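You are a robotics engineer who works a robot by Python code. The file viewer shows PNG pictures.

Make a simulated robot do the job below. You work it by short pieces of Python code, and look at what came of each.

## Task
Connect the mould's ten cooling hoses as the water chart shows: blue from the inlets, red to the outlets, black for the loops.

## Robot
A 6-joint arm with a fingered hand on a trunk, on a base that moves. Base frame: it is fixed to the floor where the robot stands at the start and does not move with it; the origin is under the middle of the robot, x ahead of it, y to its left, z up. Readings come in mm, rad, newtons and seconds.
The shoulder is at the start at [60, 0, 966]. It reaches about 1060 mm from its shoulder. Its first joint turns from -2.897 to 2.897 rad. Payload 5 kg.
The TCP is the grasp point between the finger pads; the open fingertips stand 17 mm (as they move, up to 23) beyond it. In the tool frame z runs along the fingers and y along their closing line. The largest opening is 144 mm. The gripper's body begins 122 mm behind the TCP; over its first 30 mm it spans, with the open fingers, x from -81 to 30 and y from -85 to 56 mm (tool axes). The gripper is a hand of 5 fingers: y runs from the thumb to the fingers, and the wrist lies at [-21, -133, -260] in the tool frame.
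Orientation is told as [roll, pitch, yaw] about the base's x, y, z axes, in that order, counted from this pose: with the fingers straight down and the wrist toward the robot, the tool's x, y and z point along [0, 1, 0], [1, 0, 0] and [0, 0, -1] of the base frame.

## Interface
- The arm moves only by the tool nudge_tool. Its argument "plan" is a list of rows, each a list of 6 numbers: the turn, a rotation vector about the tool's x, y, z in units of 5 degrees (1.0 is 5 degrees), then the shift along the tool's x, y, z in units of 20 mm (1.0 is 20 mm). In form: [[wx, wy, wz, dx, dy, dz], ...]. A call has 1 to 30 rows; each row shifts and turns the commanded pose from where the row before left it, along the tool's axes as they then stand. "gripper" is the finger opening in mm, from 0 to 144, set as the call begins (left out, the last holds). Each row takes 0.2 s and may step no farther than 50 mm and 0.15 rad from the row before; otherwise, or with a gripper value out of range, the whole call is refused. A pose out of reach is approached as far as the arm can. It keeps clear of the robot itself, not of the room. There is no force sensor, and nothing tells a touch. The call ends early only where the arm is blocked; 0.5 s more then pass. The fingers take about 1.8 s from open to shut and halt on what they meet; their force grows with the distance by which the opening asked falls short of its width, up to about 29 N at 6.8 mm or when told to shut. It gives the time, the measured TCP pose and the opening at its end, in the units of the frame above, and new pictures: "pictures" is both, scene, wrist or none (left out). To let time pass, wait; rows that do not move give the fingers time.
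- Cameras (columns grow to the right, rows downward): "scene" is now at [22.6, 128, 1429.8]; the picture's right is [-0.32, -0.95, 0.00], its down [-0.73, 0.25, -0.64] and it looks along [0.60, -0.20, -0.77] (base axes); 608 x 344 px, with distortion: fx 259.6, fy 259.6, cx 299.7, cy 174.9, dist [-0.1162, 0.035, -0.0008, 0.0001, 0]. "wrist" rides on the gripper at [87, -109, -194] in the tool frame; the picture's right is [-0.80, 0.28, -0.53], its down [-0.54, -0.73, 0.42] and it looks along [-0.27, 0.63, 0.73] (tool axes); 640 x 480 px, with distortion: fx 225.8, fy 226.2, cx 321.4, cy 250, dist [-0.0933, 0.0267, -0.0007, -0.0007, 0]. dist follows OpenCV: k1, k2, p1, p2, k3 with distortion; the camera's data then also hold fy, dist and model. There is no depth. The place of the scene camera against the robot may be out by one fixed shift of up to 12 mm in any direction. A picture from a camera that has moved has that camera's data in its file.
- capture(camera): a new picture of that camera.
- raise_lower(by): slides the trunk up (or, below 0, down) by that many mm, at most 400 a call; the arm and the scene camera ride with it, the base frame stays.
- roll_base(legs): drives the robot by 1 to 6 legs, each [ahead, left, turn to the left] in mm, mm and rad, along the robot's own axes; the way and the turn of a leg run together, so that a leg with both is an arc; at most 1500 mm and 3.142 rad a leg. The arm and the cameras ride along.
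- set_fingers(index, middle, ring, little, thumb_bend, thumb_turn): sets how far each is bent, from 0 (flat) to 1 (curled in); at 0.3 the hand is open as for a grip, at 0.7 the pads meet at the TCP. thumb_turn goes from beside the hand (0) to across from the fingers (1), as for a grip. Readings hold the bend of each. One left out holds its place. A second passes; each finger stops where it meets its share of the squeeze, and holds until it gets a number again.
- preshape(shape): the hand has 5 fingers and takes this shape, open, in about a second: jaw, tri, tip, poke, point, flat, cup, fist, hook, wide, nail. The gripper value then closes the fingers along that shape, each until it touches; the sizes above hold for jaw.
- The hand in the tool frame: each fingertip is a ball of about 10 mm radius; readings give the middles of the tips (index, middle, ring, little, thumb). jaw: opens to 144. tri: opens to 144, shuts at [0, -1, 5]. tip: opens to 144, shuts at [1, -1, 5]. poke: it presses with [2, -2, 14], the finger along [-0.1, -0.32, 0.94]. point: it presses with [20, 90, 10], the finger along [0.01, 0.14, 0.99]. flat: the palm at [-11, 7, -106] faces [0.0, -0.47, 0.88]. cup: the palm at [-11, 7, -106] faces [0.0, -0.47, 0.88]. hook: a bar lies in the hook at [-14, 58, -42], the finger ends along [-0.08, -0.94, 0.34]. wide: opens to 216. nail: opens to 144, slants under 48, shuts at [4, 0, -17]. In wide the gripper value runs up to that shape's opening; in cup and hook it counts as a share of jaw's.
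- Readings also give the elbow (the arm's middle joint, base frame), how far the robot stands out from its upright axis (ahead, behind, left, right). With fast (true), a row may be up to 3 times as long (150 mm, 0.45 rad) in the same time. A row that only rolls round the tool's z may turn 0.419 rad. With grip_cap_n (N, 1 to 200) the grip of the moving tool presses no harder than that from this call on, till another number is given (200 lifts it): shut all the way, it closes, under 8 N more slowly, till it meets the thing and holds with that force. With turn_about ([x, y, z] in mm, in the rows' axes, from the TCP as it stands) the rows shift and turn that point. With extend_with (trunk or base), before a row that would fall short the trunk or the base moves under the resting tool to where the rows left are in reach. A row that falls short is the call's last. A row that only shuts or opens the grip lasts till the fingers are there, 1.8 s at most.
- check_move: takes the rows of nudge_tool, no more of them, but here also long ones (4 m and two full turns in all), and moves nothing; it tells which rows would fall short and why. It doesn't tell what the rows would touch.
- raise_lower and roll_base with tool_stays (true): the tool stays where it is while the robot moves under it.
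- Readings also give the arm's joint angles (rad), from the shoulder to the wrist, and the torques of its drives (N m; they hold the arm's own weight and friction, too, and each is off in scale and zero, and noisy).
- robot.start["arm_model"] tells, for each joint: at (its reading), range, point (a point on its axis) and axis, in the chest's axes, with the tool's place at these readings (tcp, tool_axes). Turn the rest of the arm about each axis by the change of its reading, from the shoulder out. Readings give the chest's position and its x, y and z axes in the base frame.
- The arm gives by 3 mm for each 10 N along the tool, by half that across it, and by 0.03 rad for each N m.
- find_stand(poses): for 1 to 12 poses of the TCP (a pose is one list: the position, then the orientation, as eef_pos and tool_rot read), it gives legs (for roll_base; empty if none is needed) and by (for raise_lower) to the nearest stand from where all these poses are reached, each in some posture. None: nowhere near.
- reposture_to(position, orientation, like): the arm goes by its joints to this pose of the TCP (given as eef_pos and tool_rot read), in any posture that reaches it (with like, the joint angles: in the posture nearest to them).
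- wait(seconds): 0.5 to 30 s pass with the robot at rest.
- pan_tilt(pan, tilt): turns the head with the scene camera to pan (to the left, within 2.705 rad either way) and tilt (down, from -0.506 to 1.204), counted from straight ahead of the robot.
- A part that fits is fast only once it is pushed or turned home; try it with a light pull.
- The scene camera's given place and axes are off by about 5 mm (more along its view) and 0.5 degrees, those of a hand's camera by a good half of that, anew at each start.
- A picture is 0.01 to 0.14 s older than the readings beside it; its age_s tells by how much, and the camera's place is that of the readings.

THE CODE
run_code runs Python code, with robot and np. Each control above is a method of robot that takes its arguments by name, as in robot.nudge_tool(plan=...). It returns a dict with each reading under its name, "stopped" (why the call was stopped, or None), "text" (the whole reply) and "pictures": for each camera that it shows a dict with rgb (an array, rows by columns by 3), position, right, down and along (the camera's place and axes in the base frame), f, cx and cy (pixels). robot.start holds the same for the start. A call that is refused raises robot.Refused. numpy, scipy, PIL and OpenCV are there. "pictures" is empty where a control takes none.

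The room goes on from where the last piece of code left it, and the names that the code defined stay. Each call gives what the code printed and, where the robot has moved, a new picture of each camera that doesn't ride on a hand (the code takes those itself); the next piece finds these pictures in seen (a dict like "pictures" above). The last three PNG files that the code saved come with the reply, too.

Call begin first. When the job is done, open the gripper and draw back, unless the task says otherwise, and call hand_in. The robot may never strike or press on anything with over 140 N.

Request:
begin()

```text
The code runs in /workdir/runs/start0.
time_s: 0.0
eef_pos: [498.3, -207.0, 1189.0]
tool_rot: [-0.001, 0.001, 0.001]
grip_width: 143.6
shape: jaw
bend: [0.3, 0.3, 0.3, 0.3, 0.3, 0.97]
fingertips: [[8.7, 81.3, 5.3], [-16.8, 82.1, 6.1], [-38.4, 82.8, -0.3], [-61.8, 80.3, -26.2], [-0.1, -83.1, 2.9]]
joint angles: [0.644, -0.145, 0.0, 1.497, -0.052, 1.508, -1.1]
joint torques: [-0.08, -15.22, 0.93, -17.98, 1.51, -0.99, 0.03]
elbow: [51.1, 6.2, 1322.2]
trunk travel left (down, up): [-375.0, 215.0]
robot x, y, heading: [0.8, 1.2, 0.002]
stands out: [605.0, 319.0, 319.0, 319.0]
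chest position: [0.2, -0.0, 965.7]
chest axes: [[1.0, 0.0, -0.0004], [0.0, 1.0, 0.0001], [0.0004, -0.0001, 1.0]]
head pan, tilt: [-0.325, 0.88]
at 0 s; pictures: scene
```

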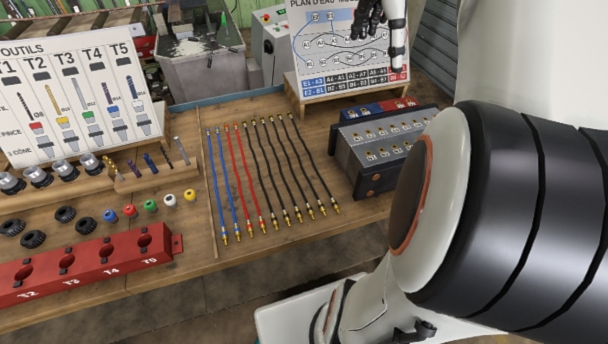

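```python
import numpy as np, cv2, json
from PIL import Image
print({k:v for k,v in robot.start.items() if k not in('pictures','text')})
def save(p,name,s=2):
    im=Image.fromarray(p['rgb']); im=im.resize((int(im.width*s),int(im.height*s)),Image.LANCZOS); im.save(name)
r=robot.capture(camera='scene'); print(r.keys()); sc=r['pictures']['scene']; print({k:v for k,v in sc.items() if k!='rgb'})
save(sc,'a.png',2.5)
r=robot.capture(camera='wrist'); w=r['pictures']['wrist']; print({k:v for k,v in w.items() if k!='rgb'})
save(w,'b.png',2)
```

```text
{'stopped': None, 'time_s': 0.0, 'eef_pos': [498.3, -207.0, 1189.0], 'tool_rot': [-0.001, 0.001, 0.001], 'grip_width': 143.6, 'shape': 'jaw', 'bend': [0.3, 0.3, 0.3, 0.3, 0.3, 0.97], 'fingertips': [[8.7, 81.3, 5.3], [-16.8, 82.1, 6.1], [-38.4, 82.8, -0.3], [-61.8, 80.3, -26.2], [-0.1, -83.1, 2.9]], 'joint angles': [0.644, -0.145, 0.0, 1.497, -0.052, 1.508, -1.1], 'joint torques': [-0.08, -15.22, 0.93, -17.98, 1.51, -0.99, 0.03], 'elbow': [51.1, 6.2, 1322.2], 'trunk travel left (down, up)': [-375.0, 215.0], 'robot x, y, heading': [0.8, 1.2, 0.002], 'stands out': [605.0, 319.0, 319.0, 319.0], 'chest position': [0.2, -0.0, 965.7], 'chest axes': [[1.0, 0.0, -0.0004], [0.0, 1.0, 0.0001], [0.0004, -0.0001, 1.0]], 'head pan, tilt': [-0.325, 0.88], 'arm_model': {'at': [0.64333, -0.14521, 0.0, 1.49749, -0.05166, 1.50831, -1.09938], 'range': [[-2.86234, 2.86234], [-1.46608, 2.05949], [0.0, 0.0], [0.03491, 2.56563], [-2.86234, 2.86234], [-2.86234, 2.86234], [-3.00197, 3.00197]], 'point': [[59.7, 0.1, -171.4], [59.6, 0.1, 0.3], [47.3, 9.3, 105.3], [49.5, 7.6, 355.9], [145.2, -64.2, 422.7], [363.1, -227.6, 483.3], [405.3, -227.6, 427.4]], 'axis': [[0.0004, -0.0001, -1.0], [0.5998, 0.8001, 0.0002], [0.0, 0.0, 0.0], [0.5998, 0.8001, 0.0002], [0.781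, -0.5855, 0.2172], [0.9171, 0.3933, 0.0652], [0.6022, -0.0001, -0.7984]], 'slides': [False, False, False, False, False, False, False], 'tcp': [496.6, -206.3, 223.1], 'tool_axes': [[0.0, 1.0, -0.0001], [1.0, 0.0, 0.0005], [0.0005, -0.0001, -1.0]]}}
dict_keys(['stopped', 'text', 'taken', 'pictures'])
{'position': array([  22.6,  128. , 1429.8]), 'right': array([-3.197e-01, -9.475e-01,  1.000e-04]), 'down': array([-0.7298,  0.2462, -0.6378]), 'along': array([ 0.6043, -0.2039, -0.7702]), 'f': 259.6, 'cx': 299.7, 'cy': 174.9, 'fy': 259.6, 'dist': array([-1.162e-01,  3.500e-02, -8.000e-04,  1.000e-04,  0.000e+00]), 'model': 'radial', 'age_s': 0.05}
{'position': array([ 388.8, -119.7, 1382.7]), 'right': array([ 0.2848, -0.7955,  0.5348]), 'down': array([-0.7251, -0.5436, -0.4227]), 'along': array([ 0.627 , -0.2675, -0.7317]), 'f': 225.8, 'cx': 321.4, 'cy': 250.0, 'fy': 226.2, 'dist': array([-0.0933,  0.0267, -0.0007, -0.0007,  0.    ]), 'model': 'radial', 'age_s': 0.036}
at 0 s; pictures: a.png, b.png
```

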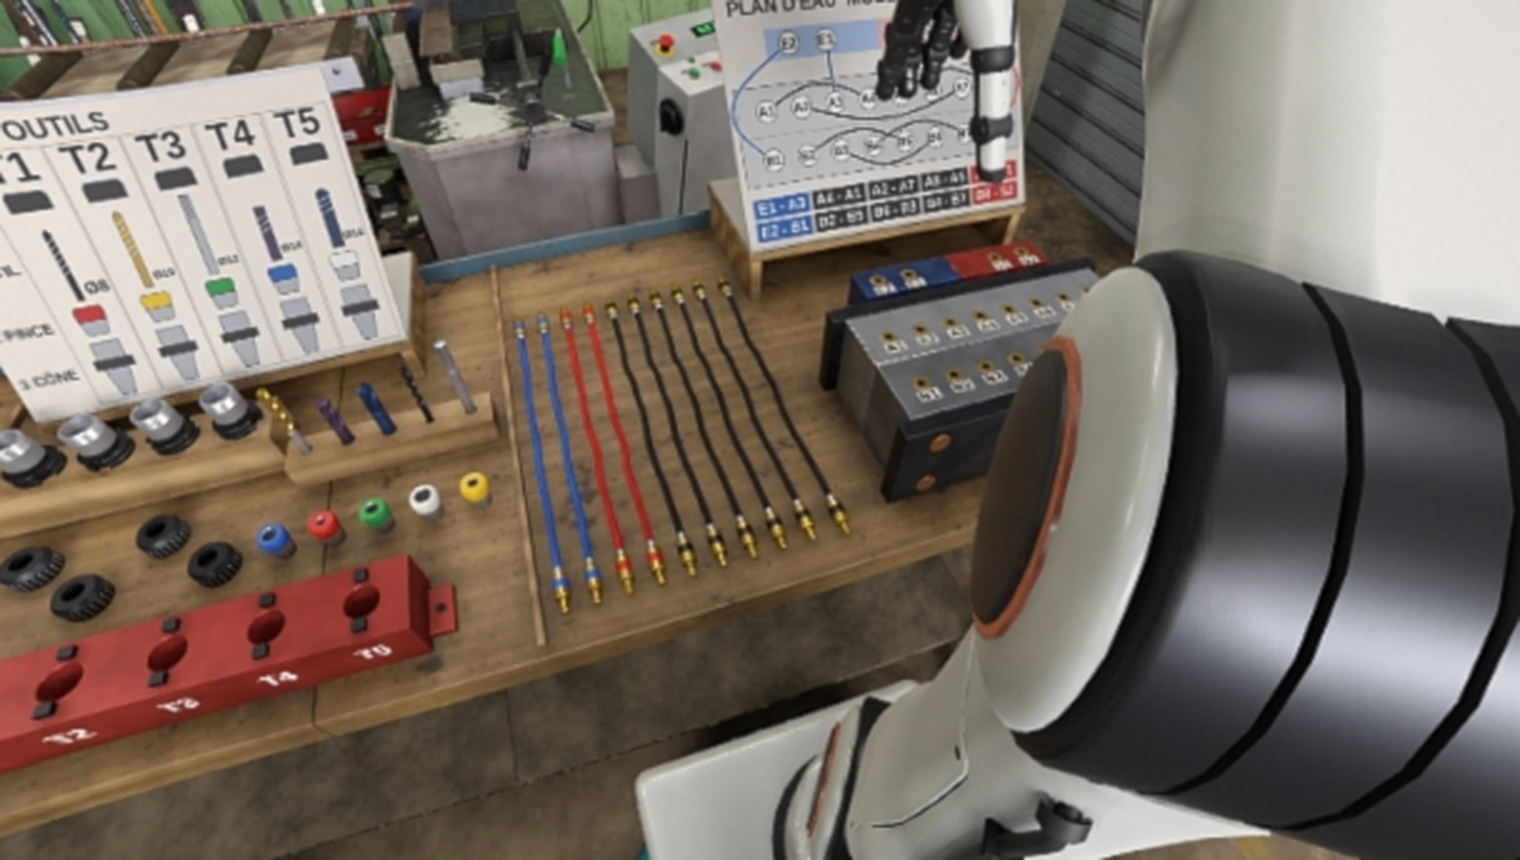

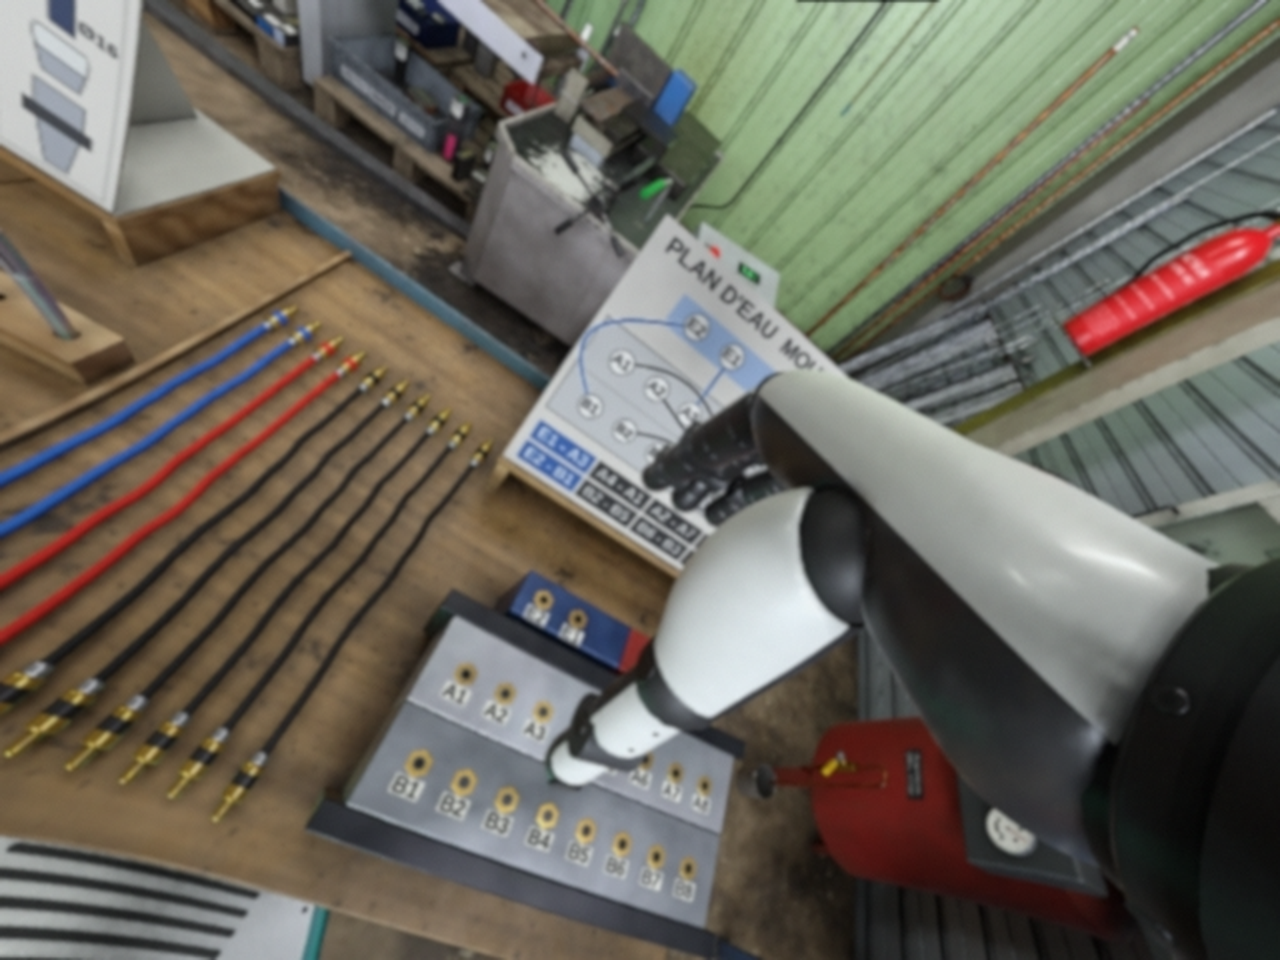

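```python
from scipy.spatial.transform import Rotation as Rot
R0=np.array([[0,1,0],[1,0,0],[0,0,-1.]]).T
def rpy2R(rpy): return Rot.from_euler('xyz',rpy).as_matrix()@R0
def R2rpy(R): return Rot.from_matrix(R@R0.T).as_euler('xyz')
S={}
def upd(r):
    if 'eef_pos' in r:
        S['r']=r; S['p']=np.array(r['eef_pos'],float); S['R']=rpy2R(r['tool_rot'])
    if r.get('stopped'): print('STOPPED',r['stopped'])
    return r
upd(robot.start)
def rows_to(p0,Ra,p1,Rb,step=30,astep=0.1):
    rv=Rot.from_matrix(Ra.T@Rb).as_rotvec()
    n=int(max(1,np.ceil(np.linalg.norm(p1-p0)/step),np.ceil(np.linalg.norm(rv)/astep)))
    rows=[];R=Ra.copy()
    for i in range(n):
        d=R.T@((p1-p0)/n)
        rows.append(list(rv/n/np.radians(5))+list(d/20))
        R=R@Rot.from_rotvec(rv/n).as_matrix()
    return [[float(x) for x in r] for r in rows]
def undist(p,uv):
    K=np.array([[p['f'],0,p['cx']],[0,p['fy'],p['cy']],[0,0,1]])
    return cv2.undistortPointsIter(np.array(uv,float).reshape(-1,1,2),K,np.array(p['dist'],float),None,None,(3,50,1e-8)).reshape(-1,2)
def ray(p,uv):
    n=undist(p,uv)[0]; d=n[0]*p['right']+n[1]*p['down']+p['along']; return np.array(p['position'],float),d/np.linalg.norm(d)
def onz(p,uv,z):
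    o,d=ray(p,uv); return o+d*(z-o[2])/d[2]
def proj(p,X):
    X=np.array(X,float).reshape(-1,3)-p['position']
    c=np.stack([X@p['right'],X@p['down'],X@p['along']],1)
    K=np.array([[p['f'],0,p['cx']],[0,p['fy'],p['cy']],[0,0,1]])
    return cv2.projectPoints(c,np.zeros(3),np.zeros(3),K,np.array(p['dist'],float))[0].reshape(-1,2)
def tri(obs):
    A=np.zeros((3,3));b=np.zeros(3)
    for p,uv in obs:
        o,d=ray(p,uv);M=np.eye(3)-np.outer(d,d);A+=M;b+=M@o
    X=np.linalg.solve(A,b)
    return X,[np.round(proj(p,X)[0]-uv,1) for p,uv in obs]
def cap(c='wrist'): return robot.capture(camera=c)['pictures'][c]
def crop(p,box,name,s=4,grid=20):
    x0,y0,x1,y1=[int(v) for v in box]
    im=Image.fromarray(p['rgb']).crop((x0,y0,x1,y1)).resize((int((x1-x0)*s),int((y1-y0)*s)),Image.BICUBIC)
    a=np.array(im)
    if grid:
        for x in range((x0//grid+1)*grid,x1,grid):
            X=int((x-x0+.5)*s); cv2.line(a,(X,0),(X,8),(255,255,0),1); cv2.putText(a,str(x),(X-12,20),0,0.4,(255,255,0),1)
        for y in range((y0//grid+1)*grid,y1,grid):
            Y=int((y-y0+.5)*s); cv2.line(a,(0,Y),(8,Y),(255,255,0),1); cv2.putText(a,str(y),(10,Y+4),0,0.4,(255,255,0),1)
    if name: Image.fromarray(a).save(name)
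    return a
sc0=sc;w0=w
print(tri([(sc0,np.array([890,342])/2.5),(w0,np.array([466,674])/2)]))
print(tri([(sc0,np.array([922,386])/2.5),(w0,np.array([419,763])/2)]))
print(tri([(sc0,np.array([848,533])/2.5),(w0,np.array([216,819])/2)]))
print(tri([(sc0,np.array([722,279])/2.5),(w0,np.array([488,443])/2)]))
print(tri([(sc0,np.array([879,279])/2.5),(w0,np.array([543,598])/2)]))
print(tri([(sc0,np.array([752,250])/2.5),(w0,np.array([503,458])/2)]))
```

```text
(array([ 474.01170484, -183.75826048,  956.08391749]), [array([-0.8, -0.1]), array([0.6, 1.1])])
(array([ 399.68396695, -182.78150034,  960.09651385]), [array([-0.6, -0.1]), array([0.4, 0.8])])
(array([316.45060757, -77.07268825, 861.5892881 ]), [array([-0.1, -0. ]), array([0.1, 0.1])])
(array([756.34684807, -75.78013069, 867.57477481]), [array([-0.8, -0.5]), array([0.3, 1.2])])
(array([ 565.09982916, -213.21006074,  968.89781543]), [array([-0.8, -0.2]), array([0.5, 1.1])])
(array([ 696.70564168, -103.36820015,  946.37603872]), [array([0., 0.]), array([-0. , -0.1])])
at 0 s; pictures: none, as the robot has not moved
```

```python
C={'p':S['p'].copy(),'R':rpy2R([0,0,0])}
C['R']=S['R'].copy()
def go(p=None,R=None,step=30,astep=0.1,pics=None,**kw):
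    p=C['p'].copy() if p is None else np.array(p,float); R=C['R'].copy() if R is None else R
    rows=rows_to(C['p'],C['R'],p,R,step,astep)
    for i in range(0,len(rows),30):
        a=dict(kw)
        if pics and i+30>=len(rows): a['pictures']=pics
        r=upd(robot.nudge_tool(plan=rows[i:i+30],**a))
        if r.get('stopped'):
            print(r['text']); C['p']=S['p'].copy();C['R']=S['R'].copy(); return r
    C['p']=p;C['R']=R
    return r
def st():
    print('t',S['r']['time_s'],'p',S['p'],'cmd',np.round(C['p'],1),'rot',S['r']['tool_rot'],'dR',np.round(Rot.from_matrix(S['R']@C['R'].T).as_rotvec(),3),'w',S['r']['grip_width'],'q',S['r']['joint angles'])
r=go([500,-420,1190],pics='both'); st(); print(r['text'])
w1=r['pictures']['wrist'];sc1=r['pictures']['scene']
save(w1,'b.png',2);save(sc1,'a.png',2.5)
```

```text
t 2.9 p [ 497.8 -418.5 1189. ] cmd [ 500. -420. 1190.] rot [-0.001, 0.001, 0.001] dR [0. 0. 0.] w 143.6 q [0.965, 0.344, 0.0, 0.913, -0.044, 1.801, -1.466]
time_s: 2.9
eef_pos: [497.8, -418.5, 1189.0]
tool_rot: [-0.001, 0.001, 0.001]
grip_width: 143.6
shape: jaw
bend: [0.3, 0.3, 0.3, 0.3, 0.3, 0.97]
fingertips: [[8.7, 81.3, 5.3], [-16.8, 82.1, 6.1], [-38.4, 82.8, -0.3], [-61.8, 80.3, -26.2], [-0.1, -83.1, 2.9]]
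joint angles: [0.965, 0.344, 0.0, 0.913, -0.044, 1.801, -1.466]
joint torques: [-0.3, -25.85, 0.48, -16.56, 1.88, -0.23, 0.11]
elbow: [147.6, -125.3, 1287.0]
joints allow a turn about the tool's z of: [2.094, -0.349]
trunk travel left (down, up): [-375.0, 215.0]
robot x, y, heading: [0.8, 1.2, 0.002]
stands out: [606.0, 319.0, 319.0, 508.0]
chest position: [1.3, -0.3, 965.5]
chest axes: [[1.0, 0.0, -0.0006], [0.0, 1.0, 0.0008], [0.0006, -0.0008, 1.0]]
head pan, tilt: [-0.325, 0.88]
at 3 s; pictures: scene, b.png, a.png
```

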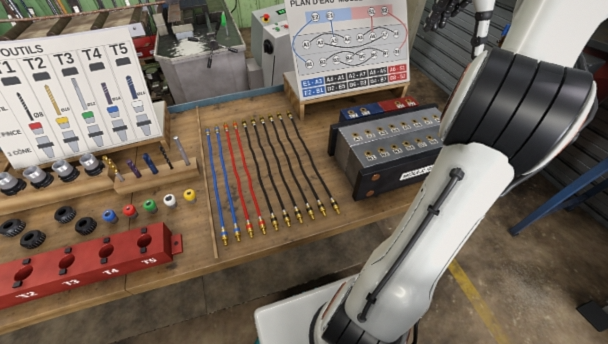

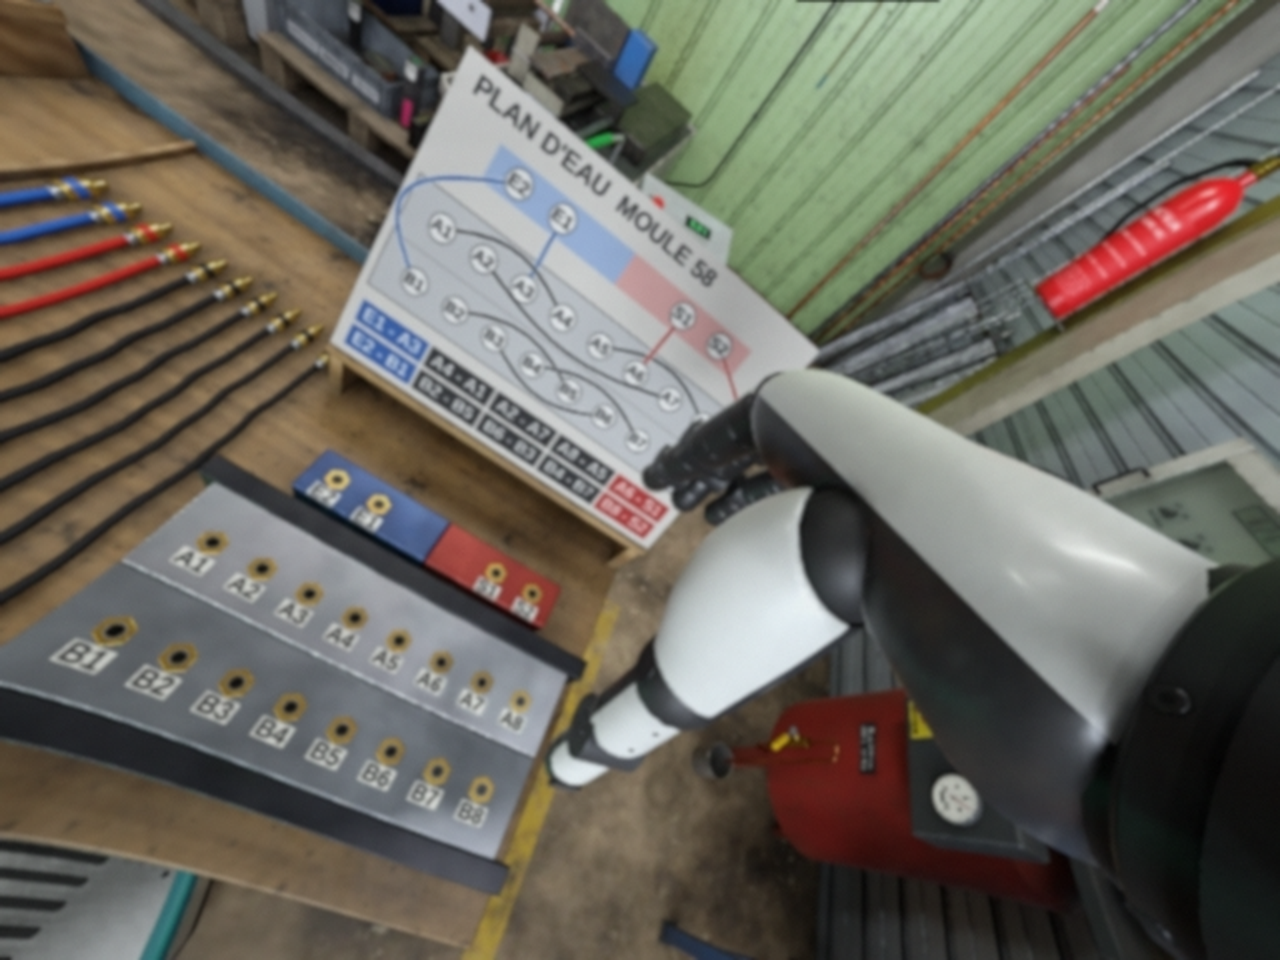

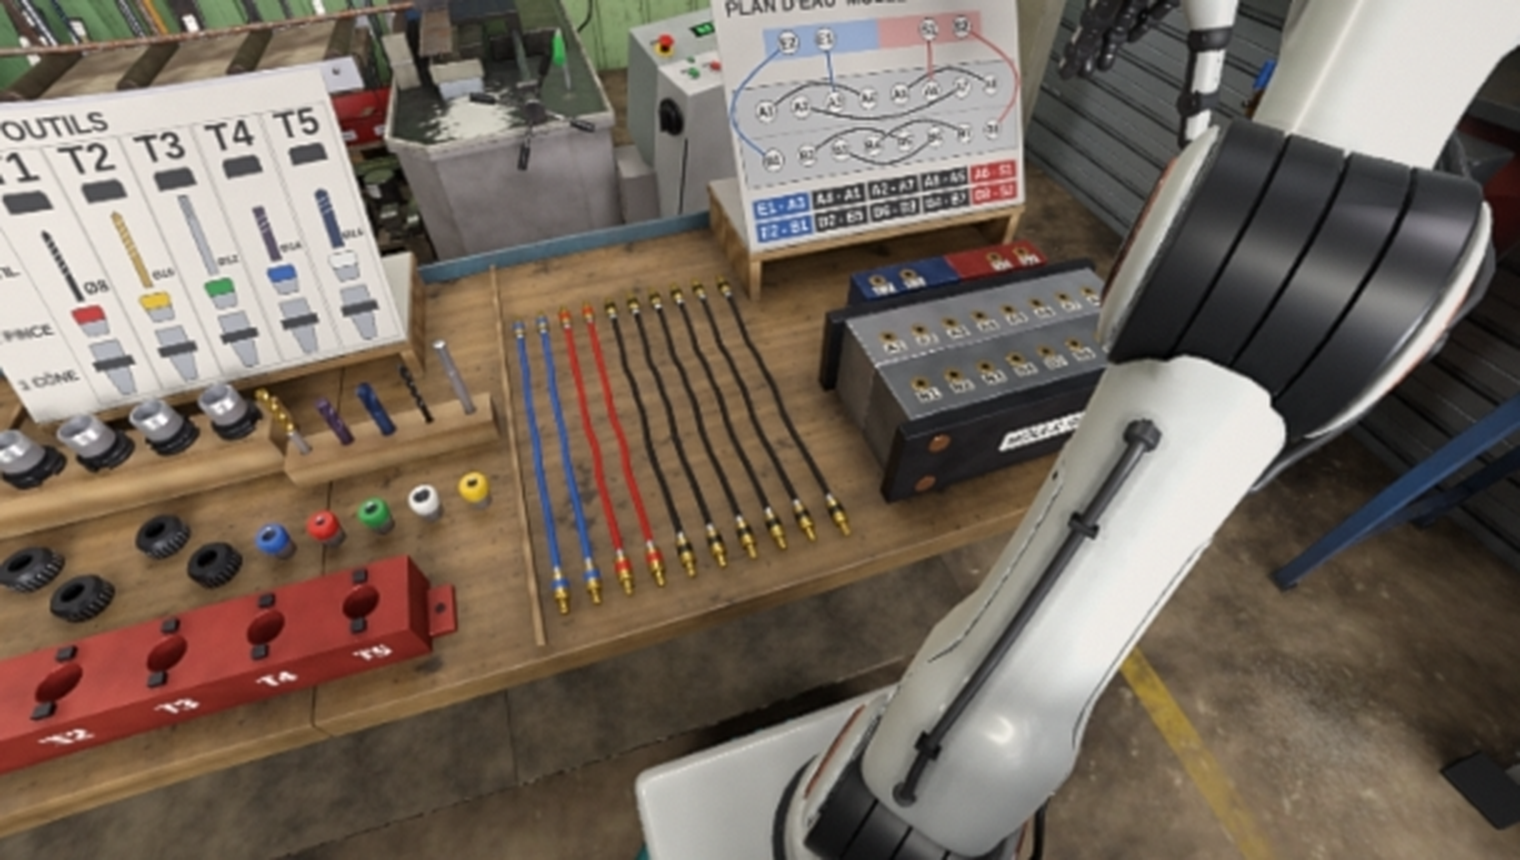

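```python
AM=robot.start['arm_model']
at=np.array(AM['at']);pts=np.array(AM['point']);axs=np.array(AM['axis']);rng=np.array(AM['range'])
T0=np.eye(4);T0[:3,:3]=np.array(AM['tool_axes']).T;T0[:3,3]=AM['tcp']
JI=[0,1,3,4,5,6]
def fk_all(q):
    T=np.eye(4);P=[];Ax=[]
    for j in JI:
        a=axs[j]/np.linalg.norm(axs[j])
        P.append(T[:3,:3]@pts[j]+T[:3,3]);Ax.append(T[:3,:3]@a)
        Rj=Rot.from_rotvec(a*(q[j]-at[j])).as_matrix();Tj=np.eye(4);Tj[:3,:3]=Rj;Tj[:3,3]=pts[j]-Rj@pts[j];T=T@Tj
    return T@T0,np.array(P),np.array(Ax)
def chest():
    r=S['r'];T=np.eye(4);T[:3,:3]=np.array(r['chest axes']).T;T[:3,3]=r['chest position'];return T
def ik(p,R,q0,ch=None,it=60):
    ch=chest() if ch is None else ch
    Tt=np.eye(4);Tt[:3,:3]=R;Tt[:3,3]=p;Tt=np.linalg.inv(ch)@Tt
    q=np.array(q0,float).copy()
    for i in range(it):
        T,P,Ax=fk_all(q)
        e=np.r_[(Tt[:3,3]-T[:3,3])/300,Rot.from_matrix(Tt[:3,:3]@T[:3,:3].T).as_rotvec()]
        if np.linalg.norm(e)<1e-4: break
        J=np.vstack([np.cross(Ax,T[:3,3]-P).T/300,Ax.T])
        dq=np.linalg.solve(J.T@J+1e-3*np.eye(6),J.T@e);m=np.abs(dq).max()
        if m>0.4:dq*=0.4/m
        q[JI]+=dq;q=np.clip(q,rng[:,0],rng[:,1])
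    return q,np.linalg.norm(e)
T,P,Ax=fk_all(S['r']['joint angles']);print(chest()@T,P)
T,P,Ax=fk_all(np.zeros(7));print(np.round(T,2),np.round(P,1),np.round(Ax,3))
a=crop(w1,(150,120,350,290),'a.png',6,0)
crop(w1,(130,210,300,330),'b.png',7,0);
```

```text
[[-1.26073298e-03  9.99999296e-01 -6.54536728e-04  4.98365688e+02]
 [ 9.99999524e-01  1.26012612e-03 -1.18333639e-04 -4.18309532e+02]
 [-1.17508695e-04 -6.54685591e-04 -1.00000041e+00  1.18875554e+03]
 [ 0.00000000e+00  0.00000000e+00  0.00000000e+00  1.00000000e+00]] [[ 5.97000000e+01  1.00000000e-01 -1.71400000e+02]
 [ 5.95961781e+01  1.10782530e-01  2.99997393e-01]
 [ 1.48374914e+02 -1.28193638e+02  3.20090447e+02]
 [ 2.12532837e+02 -2.20907240e+02  3.97961616e+02]
 [ 3.63602193e+02 -4.39074431e+02  4.84179111e+02]
 [ 4.05771600e+02 -4.39078091e+02  4.28256029e+02]]
[[-0.00000e+00 -8.00000e-01  6.00000e-01  1.09220e+02]
 [ 1.00000e+00 -0.00000e+00  0.00000e+00  2.14700e+01]
 [-0.00000e+00  6.00000e-01  8.00000e-01  1.05242e+03]
 [ 0.00000e+00  0.00000e+00  0.00000e+00  1.00000e+00]] [[ 5.970e+01  1.000e-01 -1.714e+02]
 [ 5.960e+01  1.000e-01  3.000e-01]
 [ 9.860e+01  1.000e-01  3.540e+02]
 [ 5.930e+01  1.000e-01  4.853e+02]
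 [ 5.920e+01  1.000e-01  7.643e+02]
 [ 5.920e+01  1.000e-01  8.343e+02]] [[ 0.    -0.    -1.   ]
 [-0.     1.    -0.   ]
 [-0.     1.    -0.   ]
 [-0.     0.     1.   ]
 [-0.     0.866  0.5  ]
 [-0.     0.     1.   ]]
at 3 s; pictures: a.png, b.png
```

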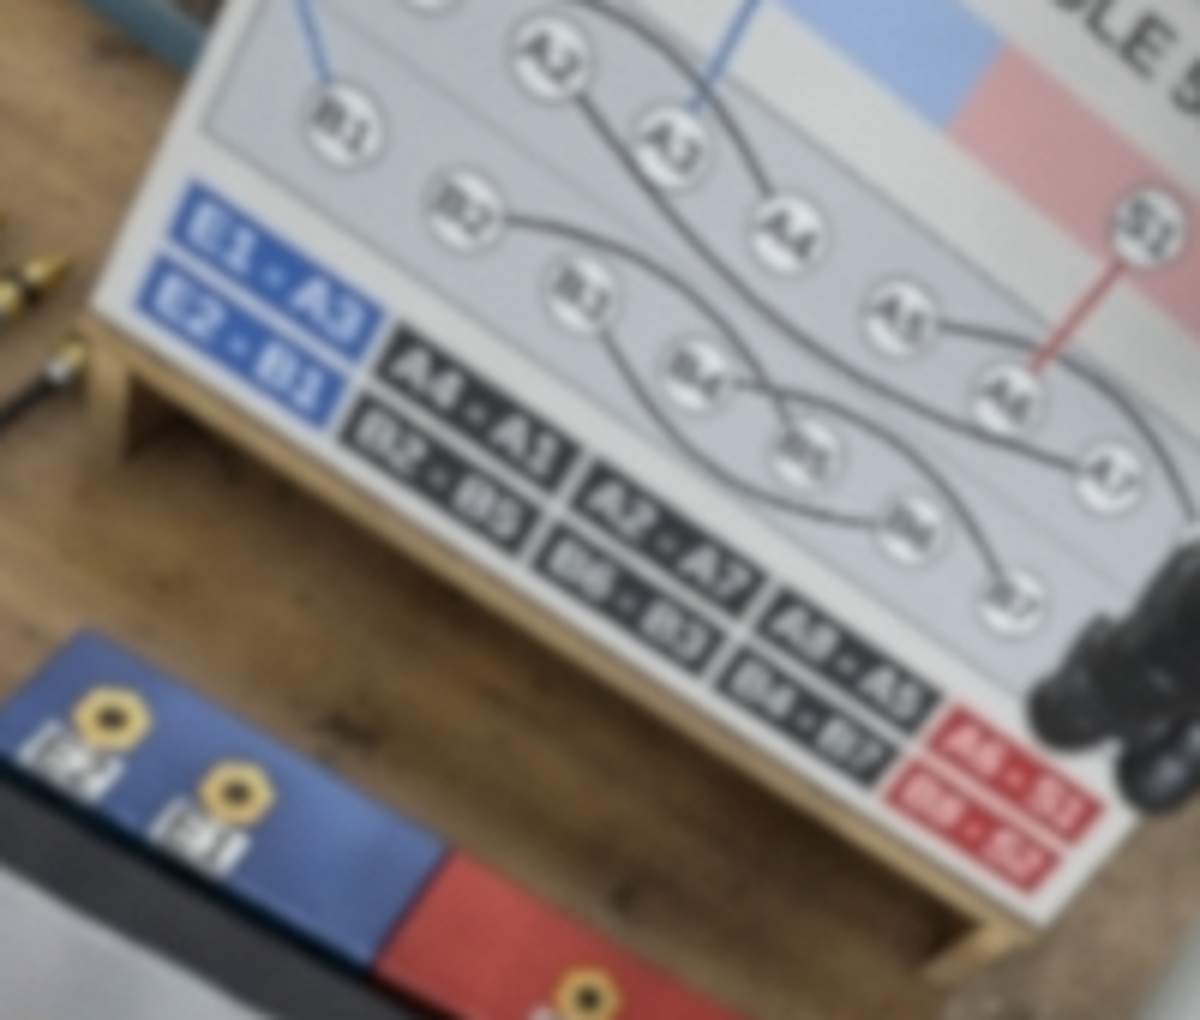

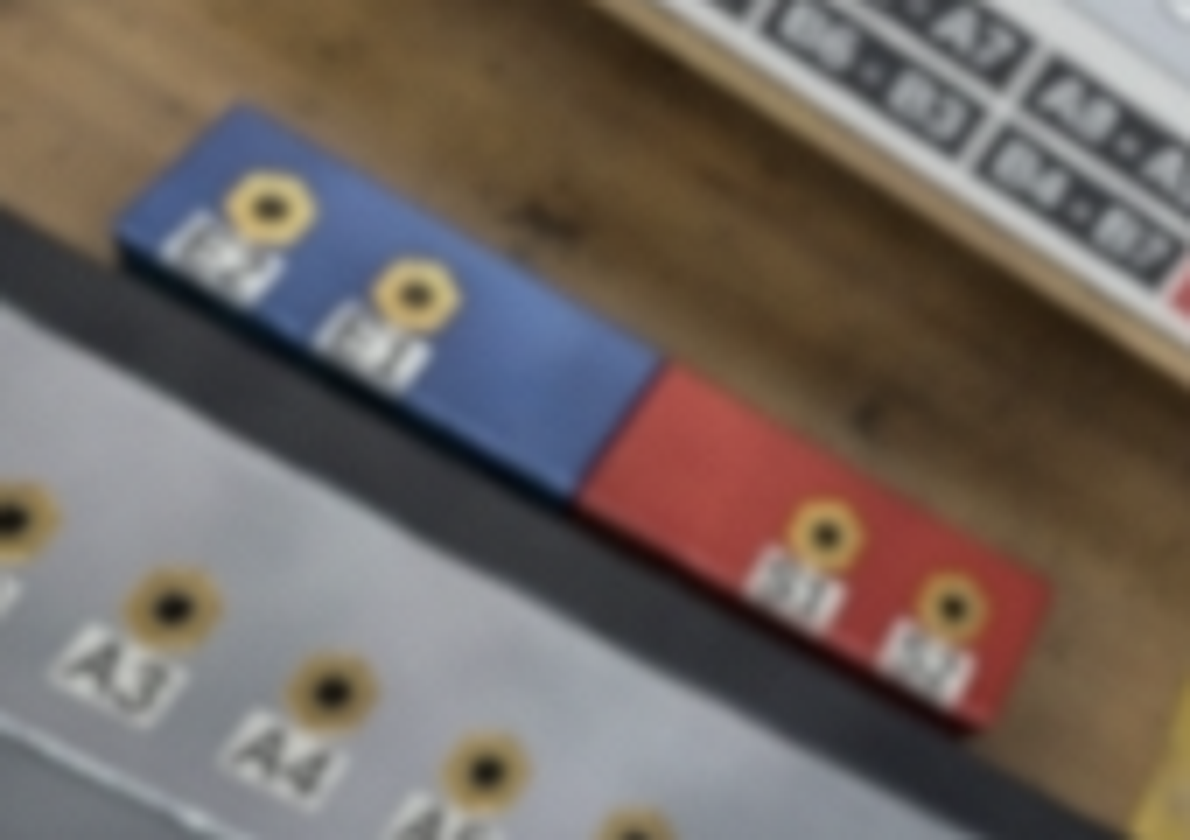

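```python
V=[]
def view(p,R=None,**kw):
    r=go(p,R,**kw); r=upd(robot.wait(seconds=0.5)); w=cap(); w['tp']=S['p'].copy(); w['tR']=S['R'].copy(); V.append(w); st(); return w
r=upd(robot.preshape(shape='tri'))
view([470,-420,1060],rpy2R([0,0,0]),gripper=30);print(S['r']['fingertips'],S['r']['bend']); save(V[-1],'a.png')
view([470,-300,1060]); save(V[-1],'b.png')
view([400,-50,1000]); save(V[-1],'c.png')
```

```text
t 5.8 p [ 468.3 -419.8 1060. ] cmd [ 470. -420. 1060.] rot [0.001, 0.001, 0.001] dR [0.001 0.001 0.001] w 32.5 q [1.014, 0.194, 0.0, 1.435, 0.175, 1.419, -1.548]
[[11.9, 24.1, 5.5], [-13.0, 25.3, 4.6], [-35.8, -10.2, -78.7], [-51.1, -11.8, -88.3], [0.2, -27.3, 4.5]] [0.62, 0.62, 0.95, 0.96, 0.6, 1.0]
t 8.4 p [ 469.5 -298.8 1058.8] cmd [ 470. -300. 1060.] rot [-0.001, 0.001, 0.001] dR [-0.001  0.001  0.001] w 29.4 q [0.86, -0.08, 0.0, 1.752, 0.19, 1.272, -1.379]
t 10.4 p [ 433.2 -168.  1026.6] cmd [ 400.  -50. 1000.] rot [-0.001, 0.0, 0.001] dR [-0.001 -0.     0.001] w 29.4 q [0.668, -0.417, 0.0, 2.124, 0.169, 1.121, -1.154]
at 10 s; pictures: scene, a.png, b.png, c.png
```

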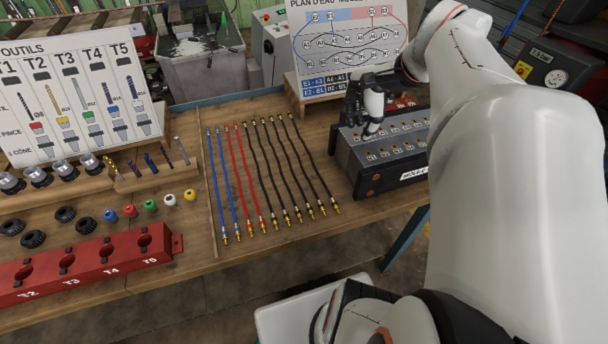

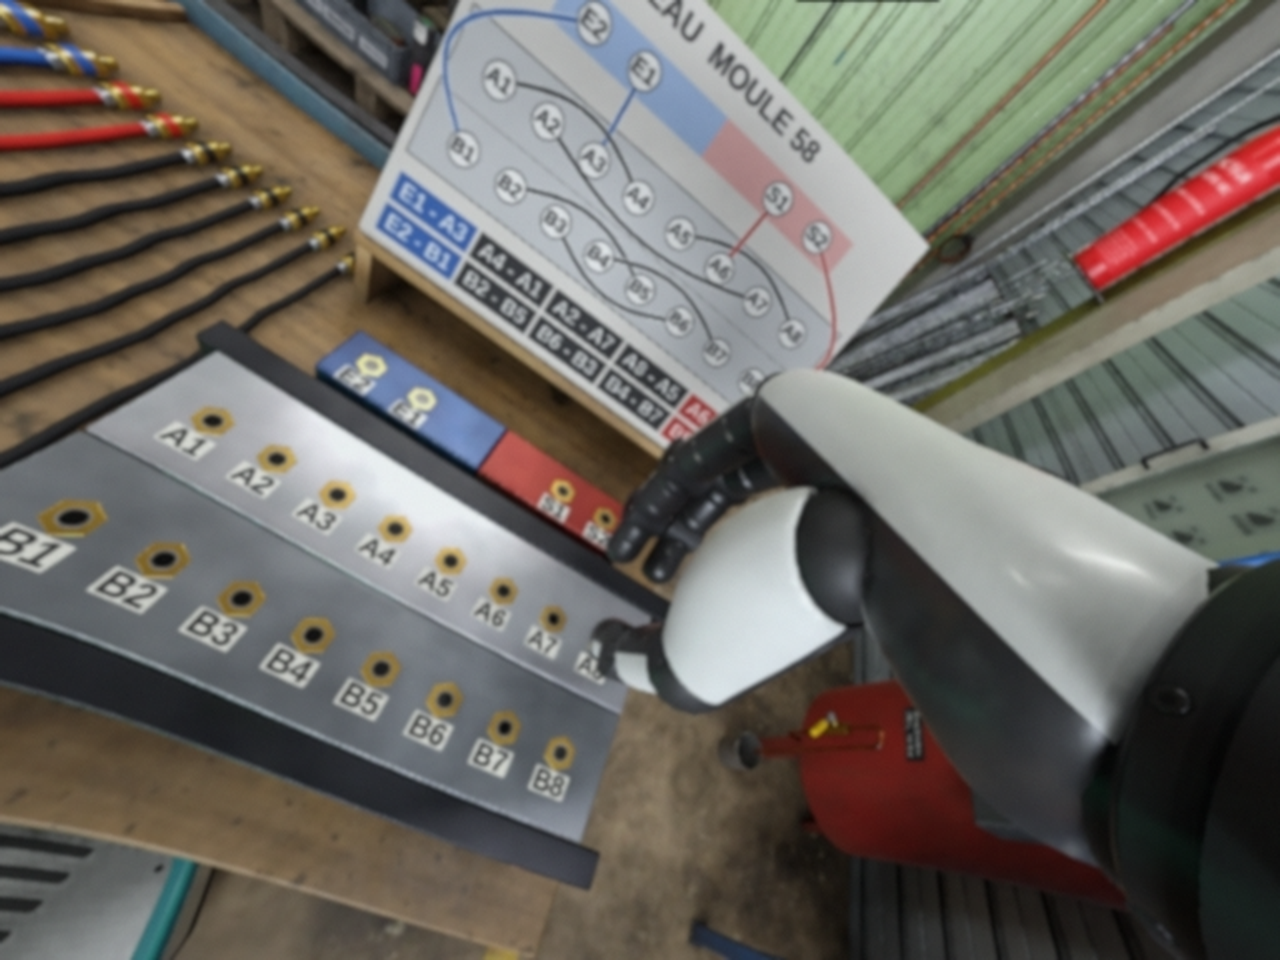

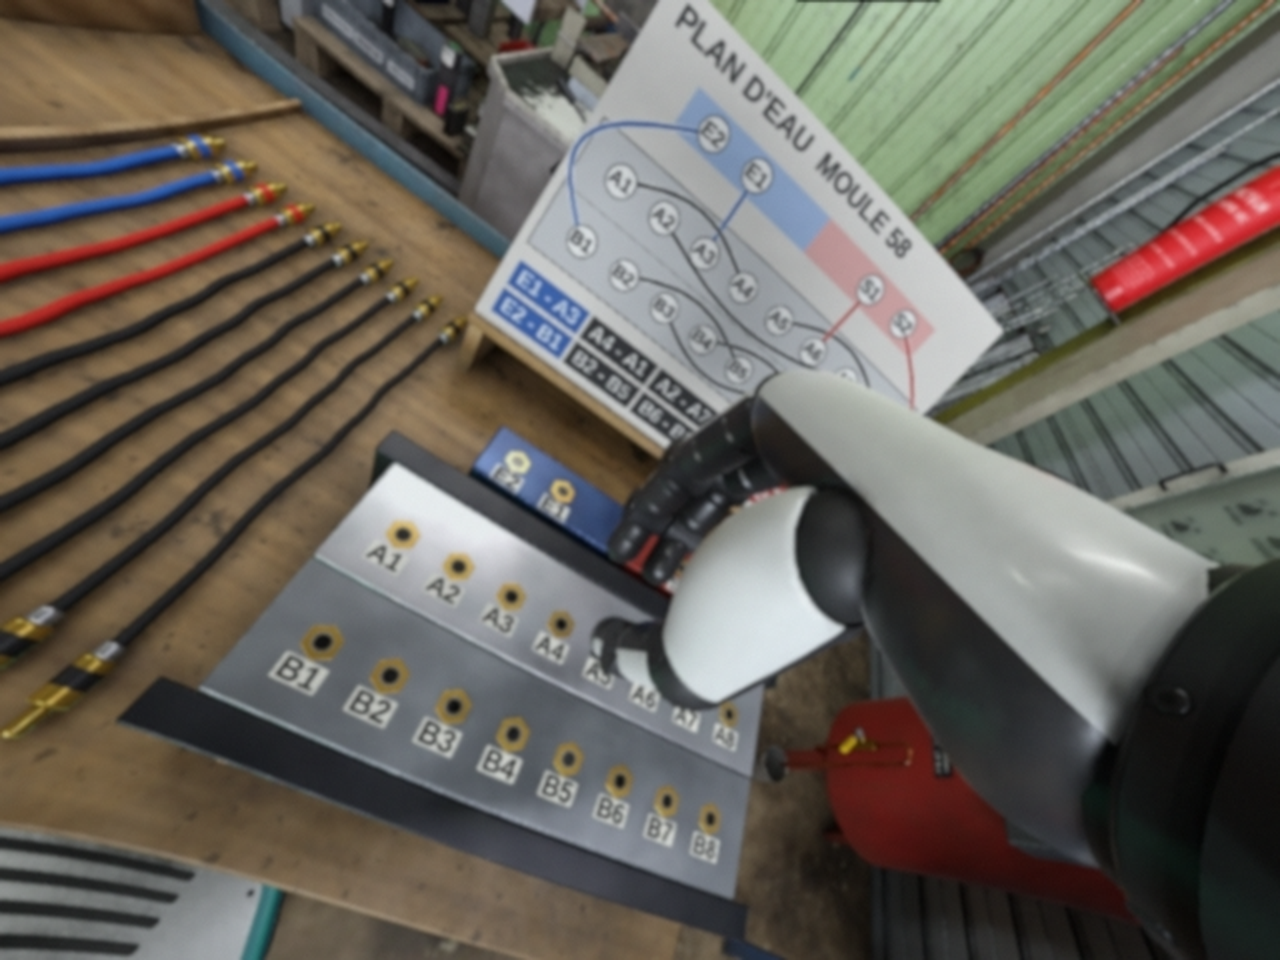

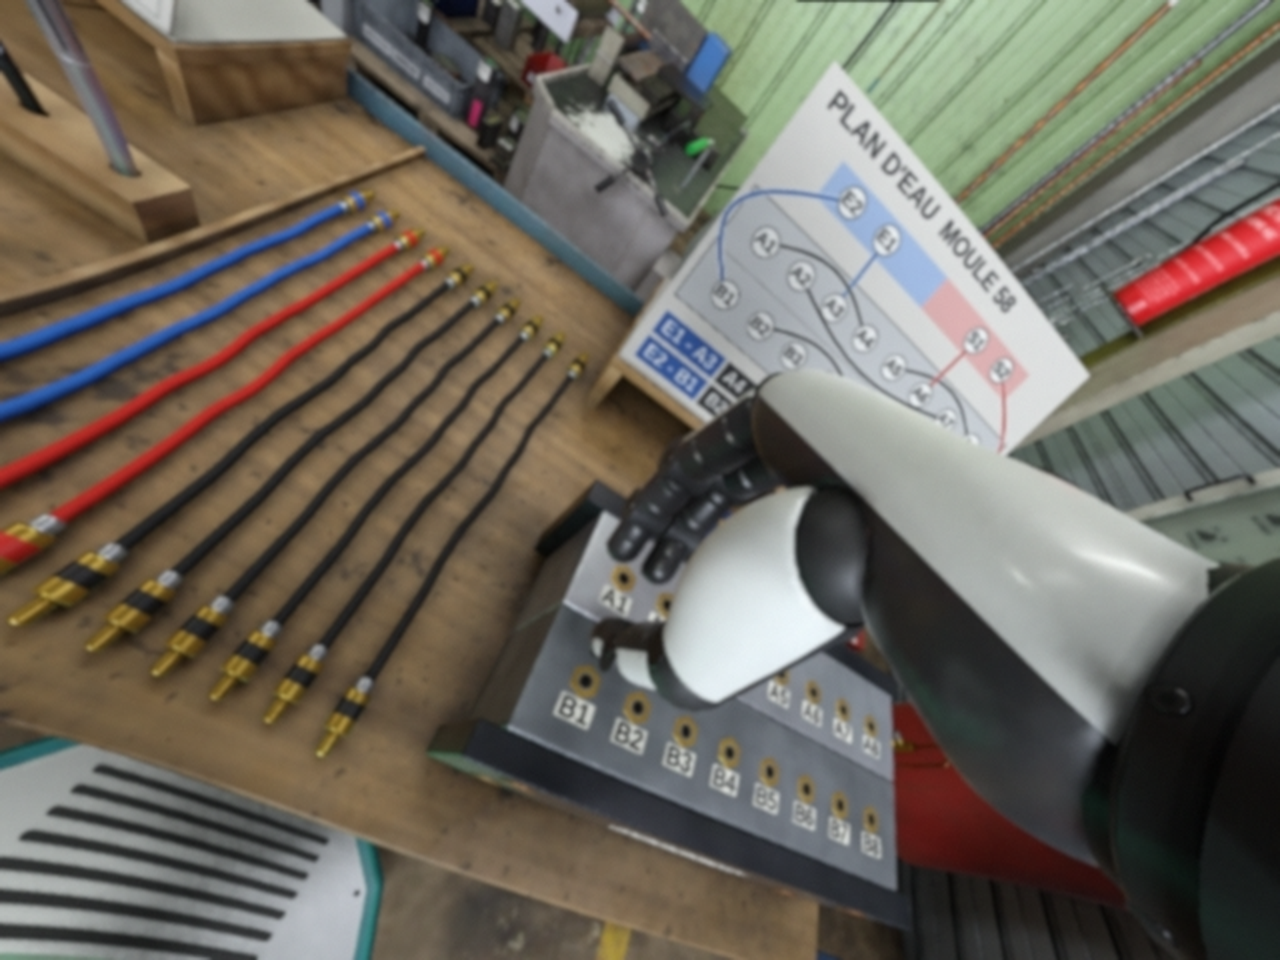

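```python
r=robot.check_move(plan=rows_to(S['p'],S['R'],np.array([400,-50,1000.]),rpy2R([0,0,0])));print(r)
print(S['r']['text'])
def darkspot(p,uv,rad=4):
    g=cv2.GaussianBlur(p['rgb'].astype(np.float32)[:,:,0],(0,0),0.6)
    u,v=uv
    for it in range(4):
        x0,y0=int(round(u)),int(round(v))
        ys,xs=np.mgrid[y0-rad-1:y0+rad+2,x0-rad-1:x0+rad+2]
        pa=g[ys,xs];m=((xs-u)**2+(ys-v)**2)<=rad**2
        lo=pa[m].min();hi=np.percentile(pa[m],80)
        wt=np.clip((lo+0.6*(hi-lo))-pa,0,None)*m
        u=(wt*xs).sum()/wt.sum();v=(wt*ys).sum()/wt.sum()
    return np.array([u,v])
names=['A%d'%i for i in range(1,9)]+['B%d'%i for i in range(1,9)]+['E2','E1','S1','S2']
g1=[(212,541),(262,568),(309,593),(355,617),(398,640),(440,662),(481,682),(519,702),(115,630),(177,657),(236,682),(290,707),(342,730),(391,751),(437,771),(481,790),(337,480),(379,505),(496,573),(532,594)]
g2=[(211,420),(276,458),(337,494),(395,528),(450,560),(503,591),(552,619),None,(73,517),(162,559),(241,598),(313,635),(381,668),(444,700),(504,727),(560,753),(370,365),(422,399),(562,491),(604,518)]
g3=[(402,534),(458,566),(511,596),(561,624),None,None,None,(728,714),(323,641),(390,675),(454,706),(512,734),(568,758),(619,781),(666,801),(710,819),(517,462),(562,491),None,None]
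g4=[(623,578),None,None,None,None,(813,692),(843,709),(870,726),(585,681),(637,708),(685,732),(729,753),(769,772),(806,789),(840,805),(871,820),None,None,None,None]
PORT={}
for i,n in enumerate(names):
    obs=[(p,darkspot(p,np.array(g[i])/2-0.25)) for p,g in zip([w1]+V,[g1,g2,g3,g4]) if g[i] is not None]
    X,res=tri(obs);PORT[n]=X;print(n,np.round(X,1),[list(x) for x in res])
```

```text
{'stopped': None, 'text': "would fall short: row 1, 2, 3, 4, 5 (row 1: the arm would meet the robot's body; short by 24.0 mm and 0.0 rad; the last pose is in reach with the trunk moved by -300.0 mm; with extend_with the robot looks for a place from which the rows are in reach)\nfingertips at the last pose, as now bent (base frame): [[424.0, -37.0, 996.0], [424.0, -62.0, 996.0], [389.0, -85.0, 1080.0], [387.0, -101.0, 1088.0], [373.0, -48.0, 997.0]]", 'would fall short': "row 1, 2, 3, 4, 5 (row 1: the arm would meet the robot's body; short by 24.0 mm and 0.0 rad; the last pose is in reach with the trunk moved by -300.0 mm; with extend_with the robot looks for a place from which the rows are in reach)", 'fingertips at the last pose, as now bent (base frame)': [[424.0, -37.0, 996.0], [424.0, -62.0, 996.0], [389.0, -85.0, 1080.0], [387.0, -101.0, 1088.0], [373.0, -48.0, 997.0]], 'pictures': {}}
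time_s: 10.4
eef_pos: [433.2, -168.0, 1026.6]
tool_rot: [-0.001, 0.0, 0.001]
grip_width: 29.4
shape: tri
bend: [0.62, 0.62, 0.95, 0.96, 0.62, 1.0]
fingertips: [[12.5, 24.6, 5.2], [-13.0, 25.3, 4.6], [-36.4, -9.7, -78.9], [-52.1, -12.2, -87.1], [0.3, -25.5, 4.1]]
joint angles: [0.668, -0.417, 0.0, 2.124, 0.169, 1.121, -1.154]
joint torques: [0.49, -8.74, 0.36, -18.56, 1.42, -0.67, 0.07]
elbow: [-24.7, 65.7, 1306.0]
trunk travel left (down, up): [-375.0, 215.0]
robot x, y, heading: [0.8, 1.2, 0.002]
stands out: [512.0, 319.0, 319.0, 319.0]
chest position: [0.2, 0.2, 964.3]
chest axes: [[1.0, 0.0, -0.0001], [0.0, 1.0, -0.0001], [0.0001, 0.0001, 1.0]]
head pan, tilt: [-0.325, 0.88]
A1 [ 470.4 -178.2  972.4] [[np.float64(-0.6), np.float64(0.0)], [np.float64(0.2), np.float64(-0.7)], [np.float64(1.1), np.float64(0.2)], [np.float64(-0.6), np.float64(0.4)]]
A2 [ 471.6 -215.1  968.2] [[np.float64(-0.3), np.float64(-0.0)], [np.float64(0.5), np.float64(0.0)], [np.float64(-0.0), np.float64(0.1)]]
A3 [ 471.6 -253.4  968.6] [[np.float64(-0.3), np.float64(-0.1)], [np.float64(0.4), np.float64(-0.0)], [np.float64(-0.0), np.float64(0.1)]]
A4 [ 471.8 -291.6  968.5] [[np.float64(-0.2), np.float64(-0.1)], [np.float64(0.4), np.float64(-0.1)], [np.float64(-0.1), np.float64(0.1)]]
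A5 [ 472.8 -329.9  965.4] [[np.float64(-0.2), np.float64(-0.1)], [np.float64(0.2), np.float64(0.1)]]
A6 [ 471.2 -367.7  972.1] [[np.float64(-0.3), np.float64(-0.1)], [np.float64(0.6), np.float64(-0.4)], [np.float64(-0.1), np.float64(0.4)]]
A7 [ 471.5 -405.5  972.1] [[np.float64(-0.2), np.float64(-0.1)], [np.float64(0.5), np.float64(-0.4)], [np.float64(-0.1), np.float64(0.4)]]
A8 [ 472.  -443.1  971.4] [[np.float64(-0.2), np.float64(-0.3)], [np.float64(0.7), np.float64(0.1)], [np.float64(-0.4), np.float64(0.1)]]
B1 [ 398.6 -178.7  972.2] [[np.float64(-0.7), np.float64(-0.1)], [np.float64(0.4), np.float64(-0.8)], [np.float64(1.2), np.float64(0.1)], [np.float64(-0.6), np.float64(0.6)]]
B2 [ 398.8 -216.5  972.1] [[np.float64(-0.6), np.float64(-0.1)], [np.float64(0.3), np.float64(-0.7)], [np.float64(1.1), np.float64(0.1)], [np.float64(-0.5), np.float64(0.5)]]
B3 [ 398.9 -254.4  972. ] [[np.float64(-0.5), np.float64(-0.0)], [np.float64(0.3), np.float64(-0.6)], [np.float64(0.9), np.float64(0.0)], [np.float64(-0.4), np.float64(0.5)]]
B4 [ 399.2 -292.2  971.7] [[np.float64(-0.5), np.float64(-0.2)], [np.float64(0.3), np.float64(-0.5)], [np.float64(1.0), np.float64(0.2)], [np.float64(-0.5), np.float64(0.4)]]
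B5 [ 399.3 -330.   971.8] [[np.float64(-0.5), np.float64(-0.1)], [np.float64(0.3), np.float64(-0.5)], [np.float64(0.8), np.float64(0.1)], [np.float64(-0.4), np.float64(0.4)]]
B6 [ 399.6 -368.1  971.3] [[np.float64(-0.4), np.float64(-0.2)], [np.float64(0.2), np.float64(-0.4)], [np.float64(0.9), np.float64(0.2)], [np.float64(-0.5), np.float64(0.4)]]
B7 [ 399.7 -405.7  971.4] [[np.float64(-0.4), np.float64(-0.1)], [np.float64(0.3), np.float64(-0.4)], [np.float64(0.8), np.float64(0.1)], [np.float64(-0.4), np.float64(0.3)]]
B8 [ 399.9 -443.6  971.1] [[np.float64(-0.3), np.float64(-0.2)], [np.float64(0.2), np.float64(-0.4)], [np.float64(0.7), np.float64(0.0)], [np.float64(-0.4), np.float64(0.4)]]
E2 [ 564.2 -209.6  969.2] [[np.float64(-0.2), np.float64(-0.2)], [np.float64(0.3), np.float64(0.1)], [np.float64(0.0), np.float64(0.2)]]
E1 [ 564.3 -249.9  969.1] [[np.float64(-0.2), np.float64(-0.2)], [np.float64(0.1), np.float64(0.2)], [np.float64(0.1), np.float64(0.1)]]
S1 [ 565.3 -370.9  967.5] [[np.float64(-0.1), np.float64(-0.1)], [np.float64(0.2), np.float64(0.1)]]
S2 [ 565.4 -411.1  967.5] [[np.float64(-0.1), np.float64(-0.1)], [np.float64(0.1), np.float64(0.2)]]
at 10 s; pictures: scene
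```

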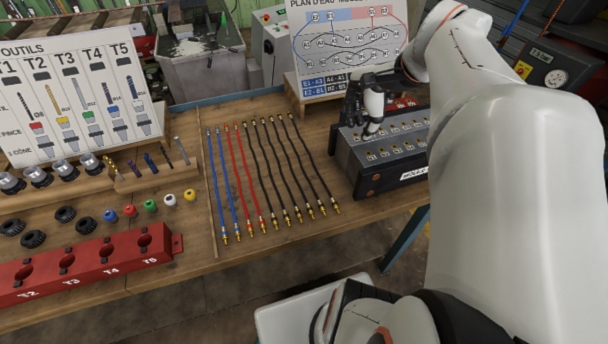

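```python
def sync(): C['p']=S['p'].copy();C['R']=S['R'].copy()
sync()
def go(p=None,R=None,step=30,astep=0.1,pics=None,quiet=False,**kw):
    p=C['p'].copy() if p is None else np.array(p,float); R=C['R'].copy() if R is None else R
    rows=rows_to(C['p'],C['R'],p,R,step,astep)
    for i in range(0,len(rows),30):
        a=dict(kw)
        if pics and i+30>=len(rows): a['pictures']=pics
        r=upd(robot.nudge_tool(plan=rows[i:i+30],**a))
        extra=[k for k in r if k not in KEYS]
        if extra: print({k:r[k] for k in extra})
        if r.get('stopped') or any('short' in k for k in extra) or 'short' in r['text']:
            print(r['text'][:400]); sync(); raise RuntimeError('move ended early')
    C['p']=p;C['R']=R
    if np.linalg.norm(S['p']-p)>6 and not quiet: print('OFF by',np.round(S['p']-p,1))
    return r
KEYS=set(S['r'].keys())|{'joints allow a turn about the tool\'s z of'}
r=go([470,-200,1120]);st()
r=upd(robot.roll_base(legs=[[-200,0,0]]));print(r['text']);sync()
r=upd(robot.preshape(shape='tip'));print(r['fingertips'],r['bend'])
r=go(gripper=16,pics='both');r=upd(robot.wait(seconds=1.5));print(r['fingertips'],r['bend'],r['grip_width'])
save(cap(),'a.png');
```

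```text
t 11.5 p [ 467.3 -198.7 1122. ] cmd [ 470. -200. 1120.] rot [-0.001, 0.002, 0.001] dR [-0.     0.002  0.   ] w 29.4 q [0.672, -0.265, 0.0, 1.773, 0.045, 1.344, -1.131]
time_s: 13.2
eef_pos: [269.0, -195.5, 1120.7]
tool_rot: [0.0, 0.001, 0.005]
grip_width: 29.4
shape: tri
bend: [0.62, 0.62, 0.95, 0.96, 0.62, 1.0]
fingertips: [[12.5, 24.6, 5.2], [-13.0, 25.3, 4.6], [-36.4, -9.7, -78.9], [-52.1, -12.2, -87.1], [0.3, -25.5, 4.1]]
joint angles: [0.672, -0.267, 0.0, 1.777, 0.049, 1.34, -1.133]
joint torques: [0.1, -12.64, 0.5, -18.77, 1.46, -0.72, 0.18]
elbow: [-183.6, 35.1, 1313.6]
trunk travel left (down, up): [-375.0, 215.0]
robot x, y, heading: [-202.7, -3.0, 0.004]
stands out: [549.0, 319.0, 319.0, 319.0]
chest position: [-200.0, -1.2, 965.4]
chest axes: [[1.0, 0.0057, -0.0006], [-0.0057, 1.0, 0.0], [0.0006, 0.0, 1.0]]
head pan, tilt: [-0.325, 0.878]
[[2.8, 80.5, 3.5], [-12.0, -5.4, -63.0], [-36.4, -9.7, -78.9], [-52.1, -12.2, -87.1], [-0.4, -80.7, 3.6]] [0.3, 0.91, 0.95, 0.96, 0.34, 0.98]
[[1.2, 17.8, 6.0], [-12.2, -5.0, -67.3], [-35.7, -10.2, -79.4], [-52.5, -11.9, -88.5], [-0.1, -19.9, 4.3]] [0.65, 0.93, 0.95, 0.96, 0.66, 1.0] 15.8
at 18 s; pictures: scene, a.png
```

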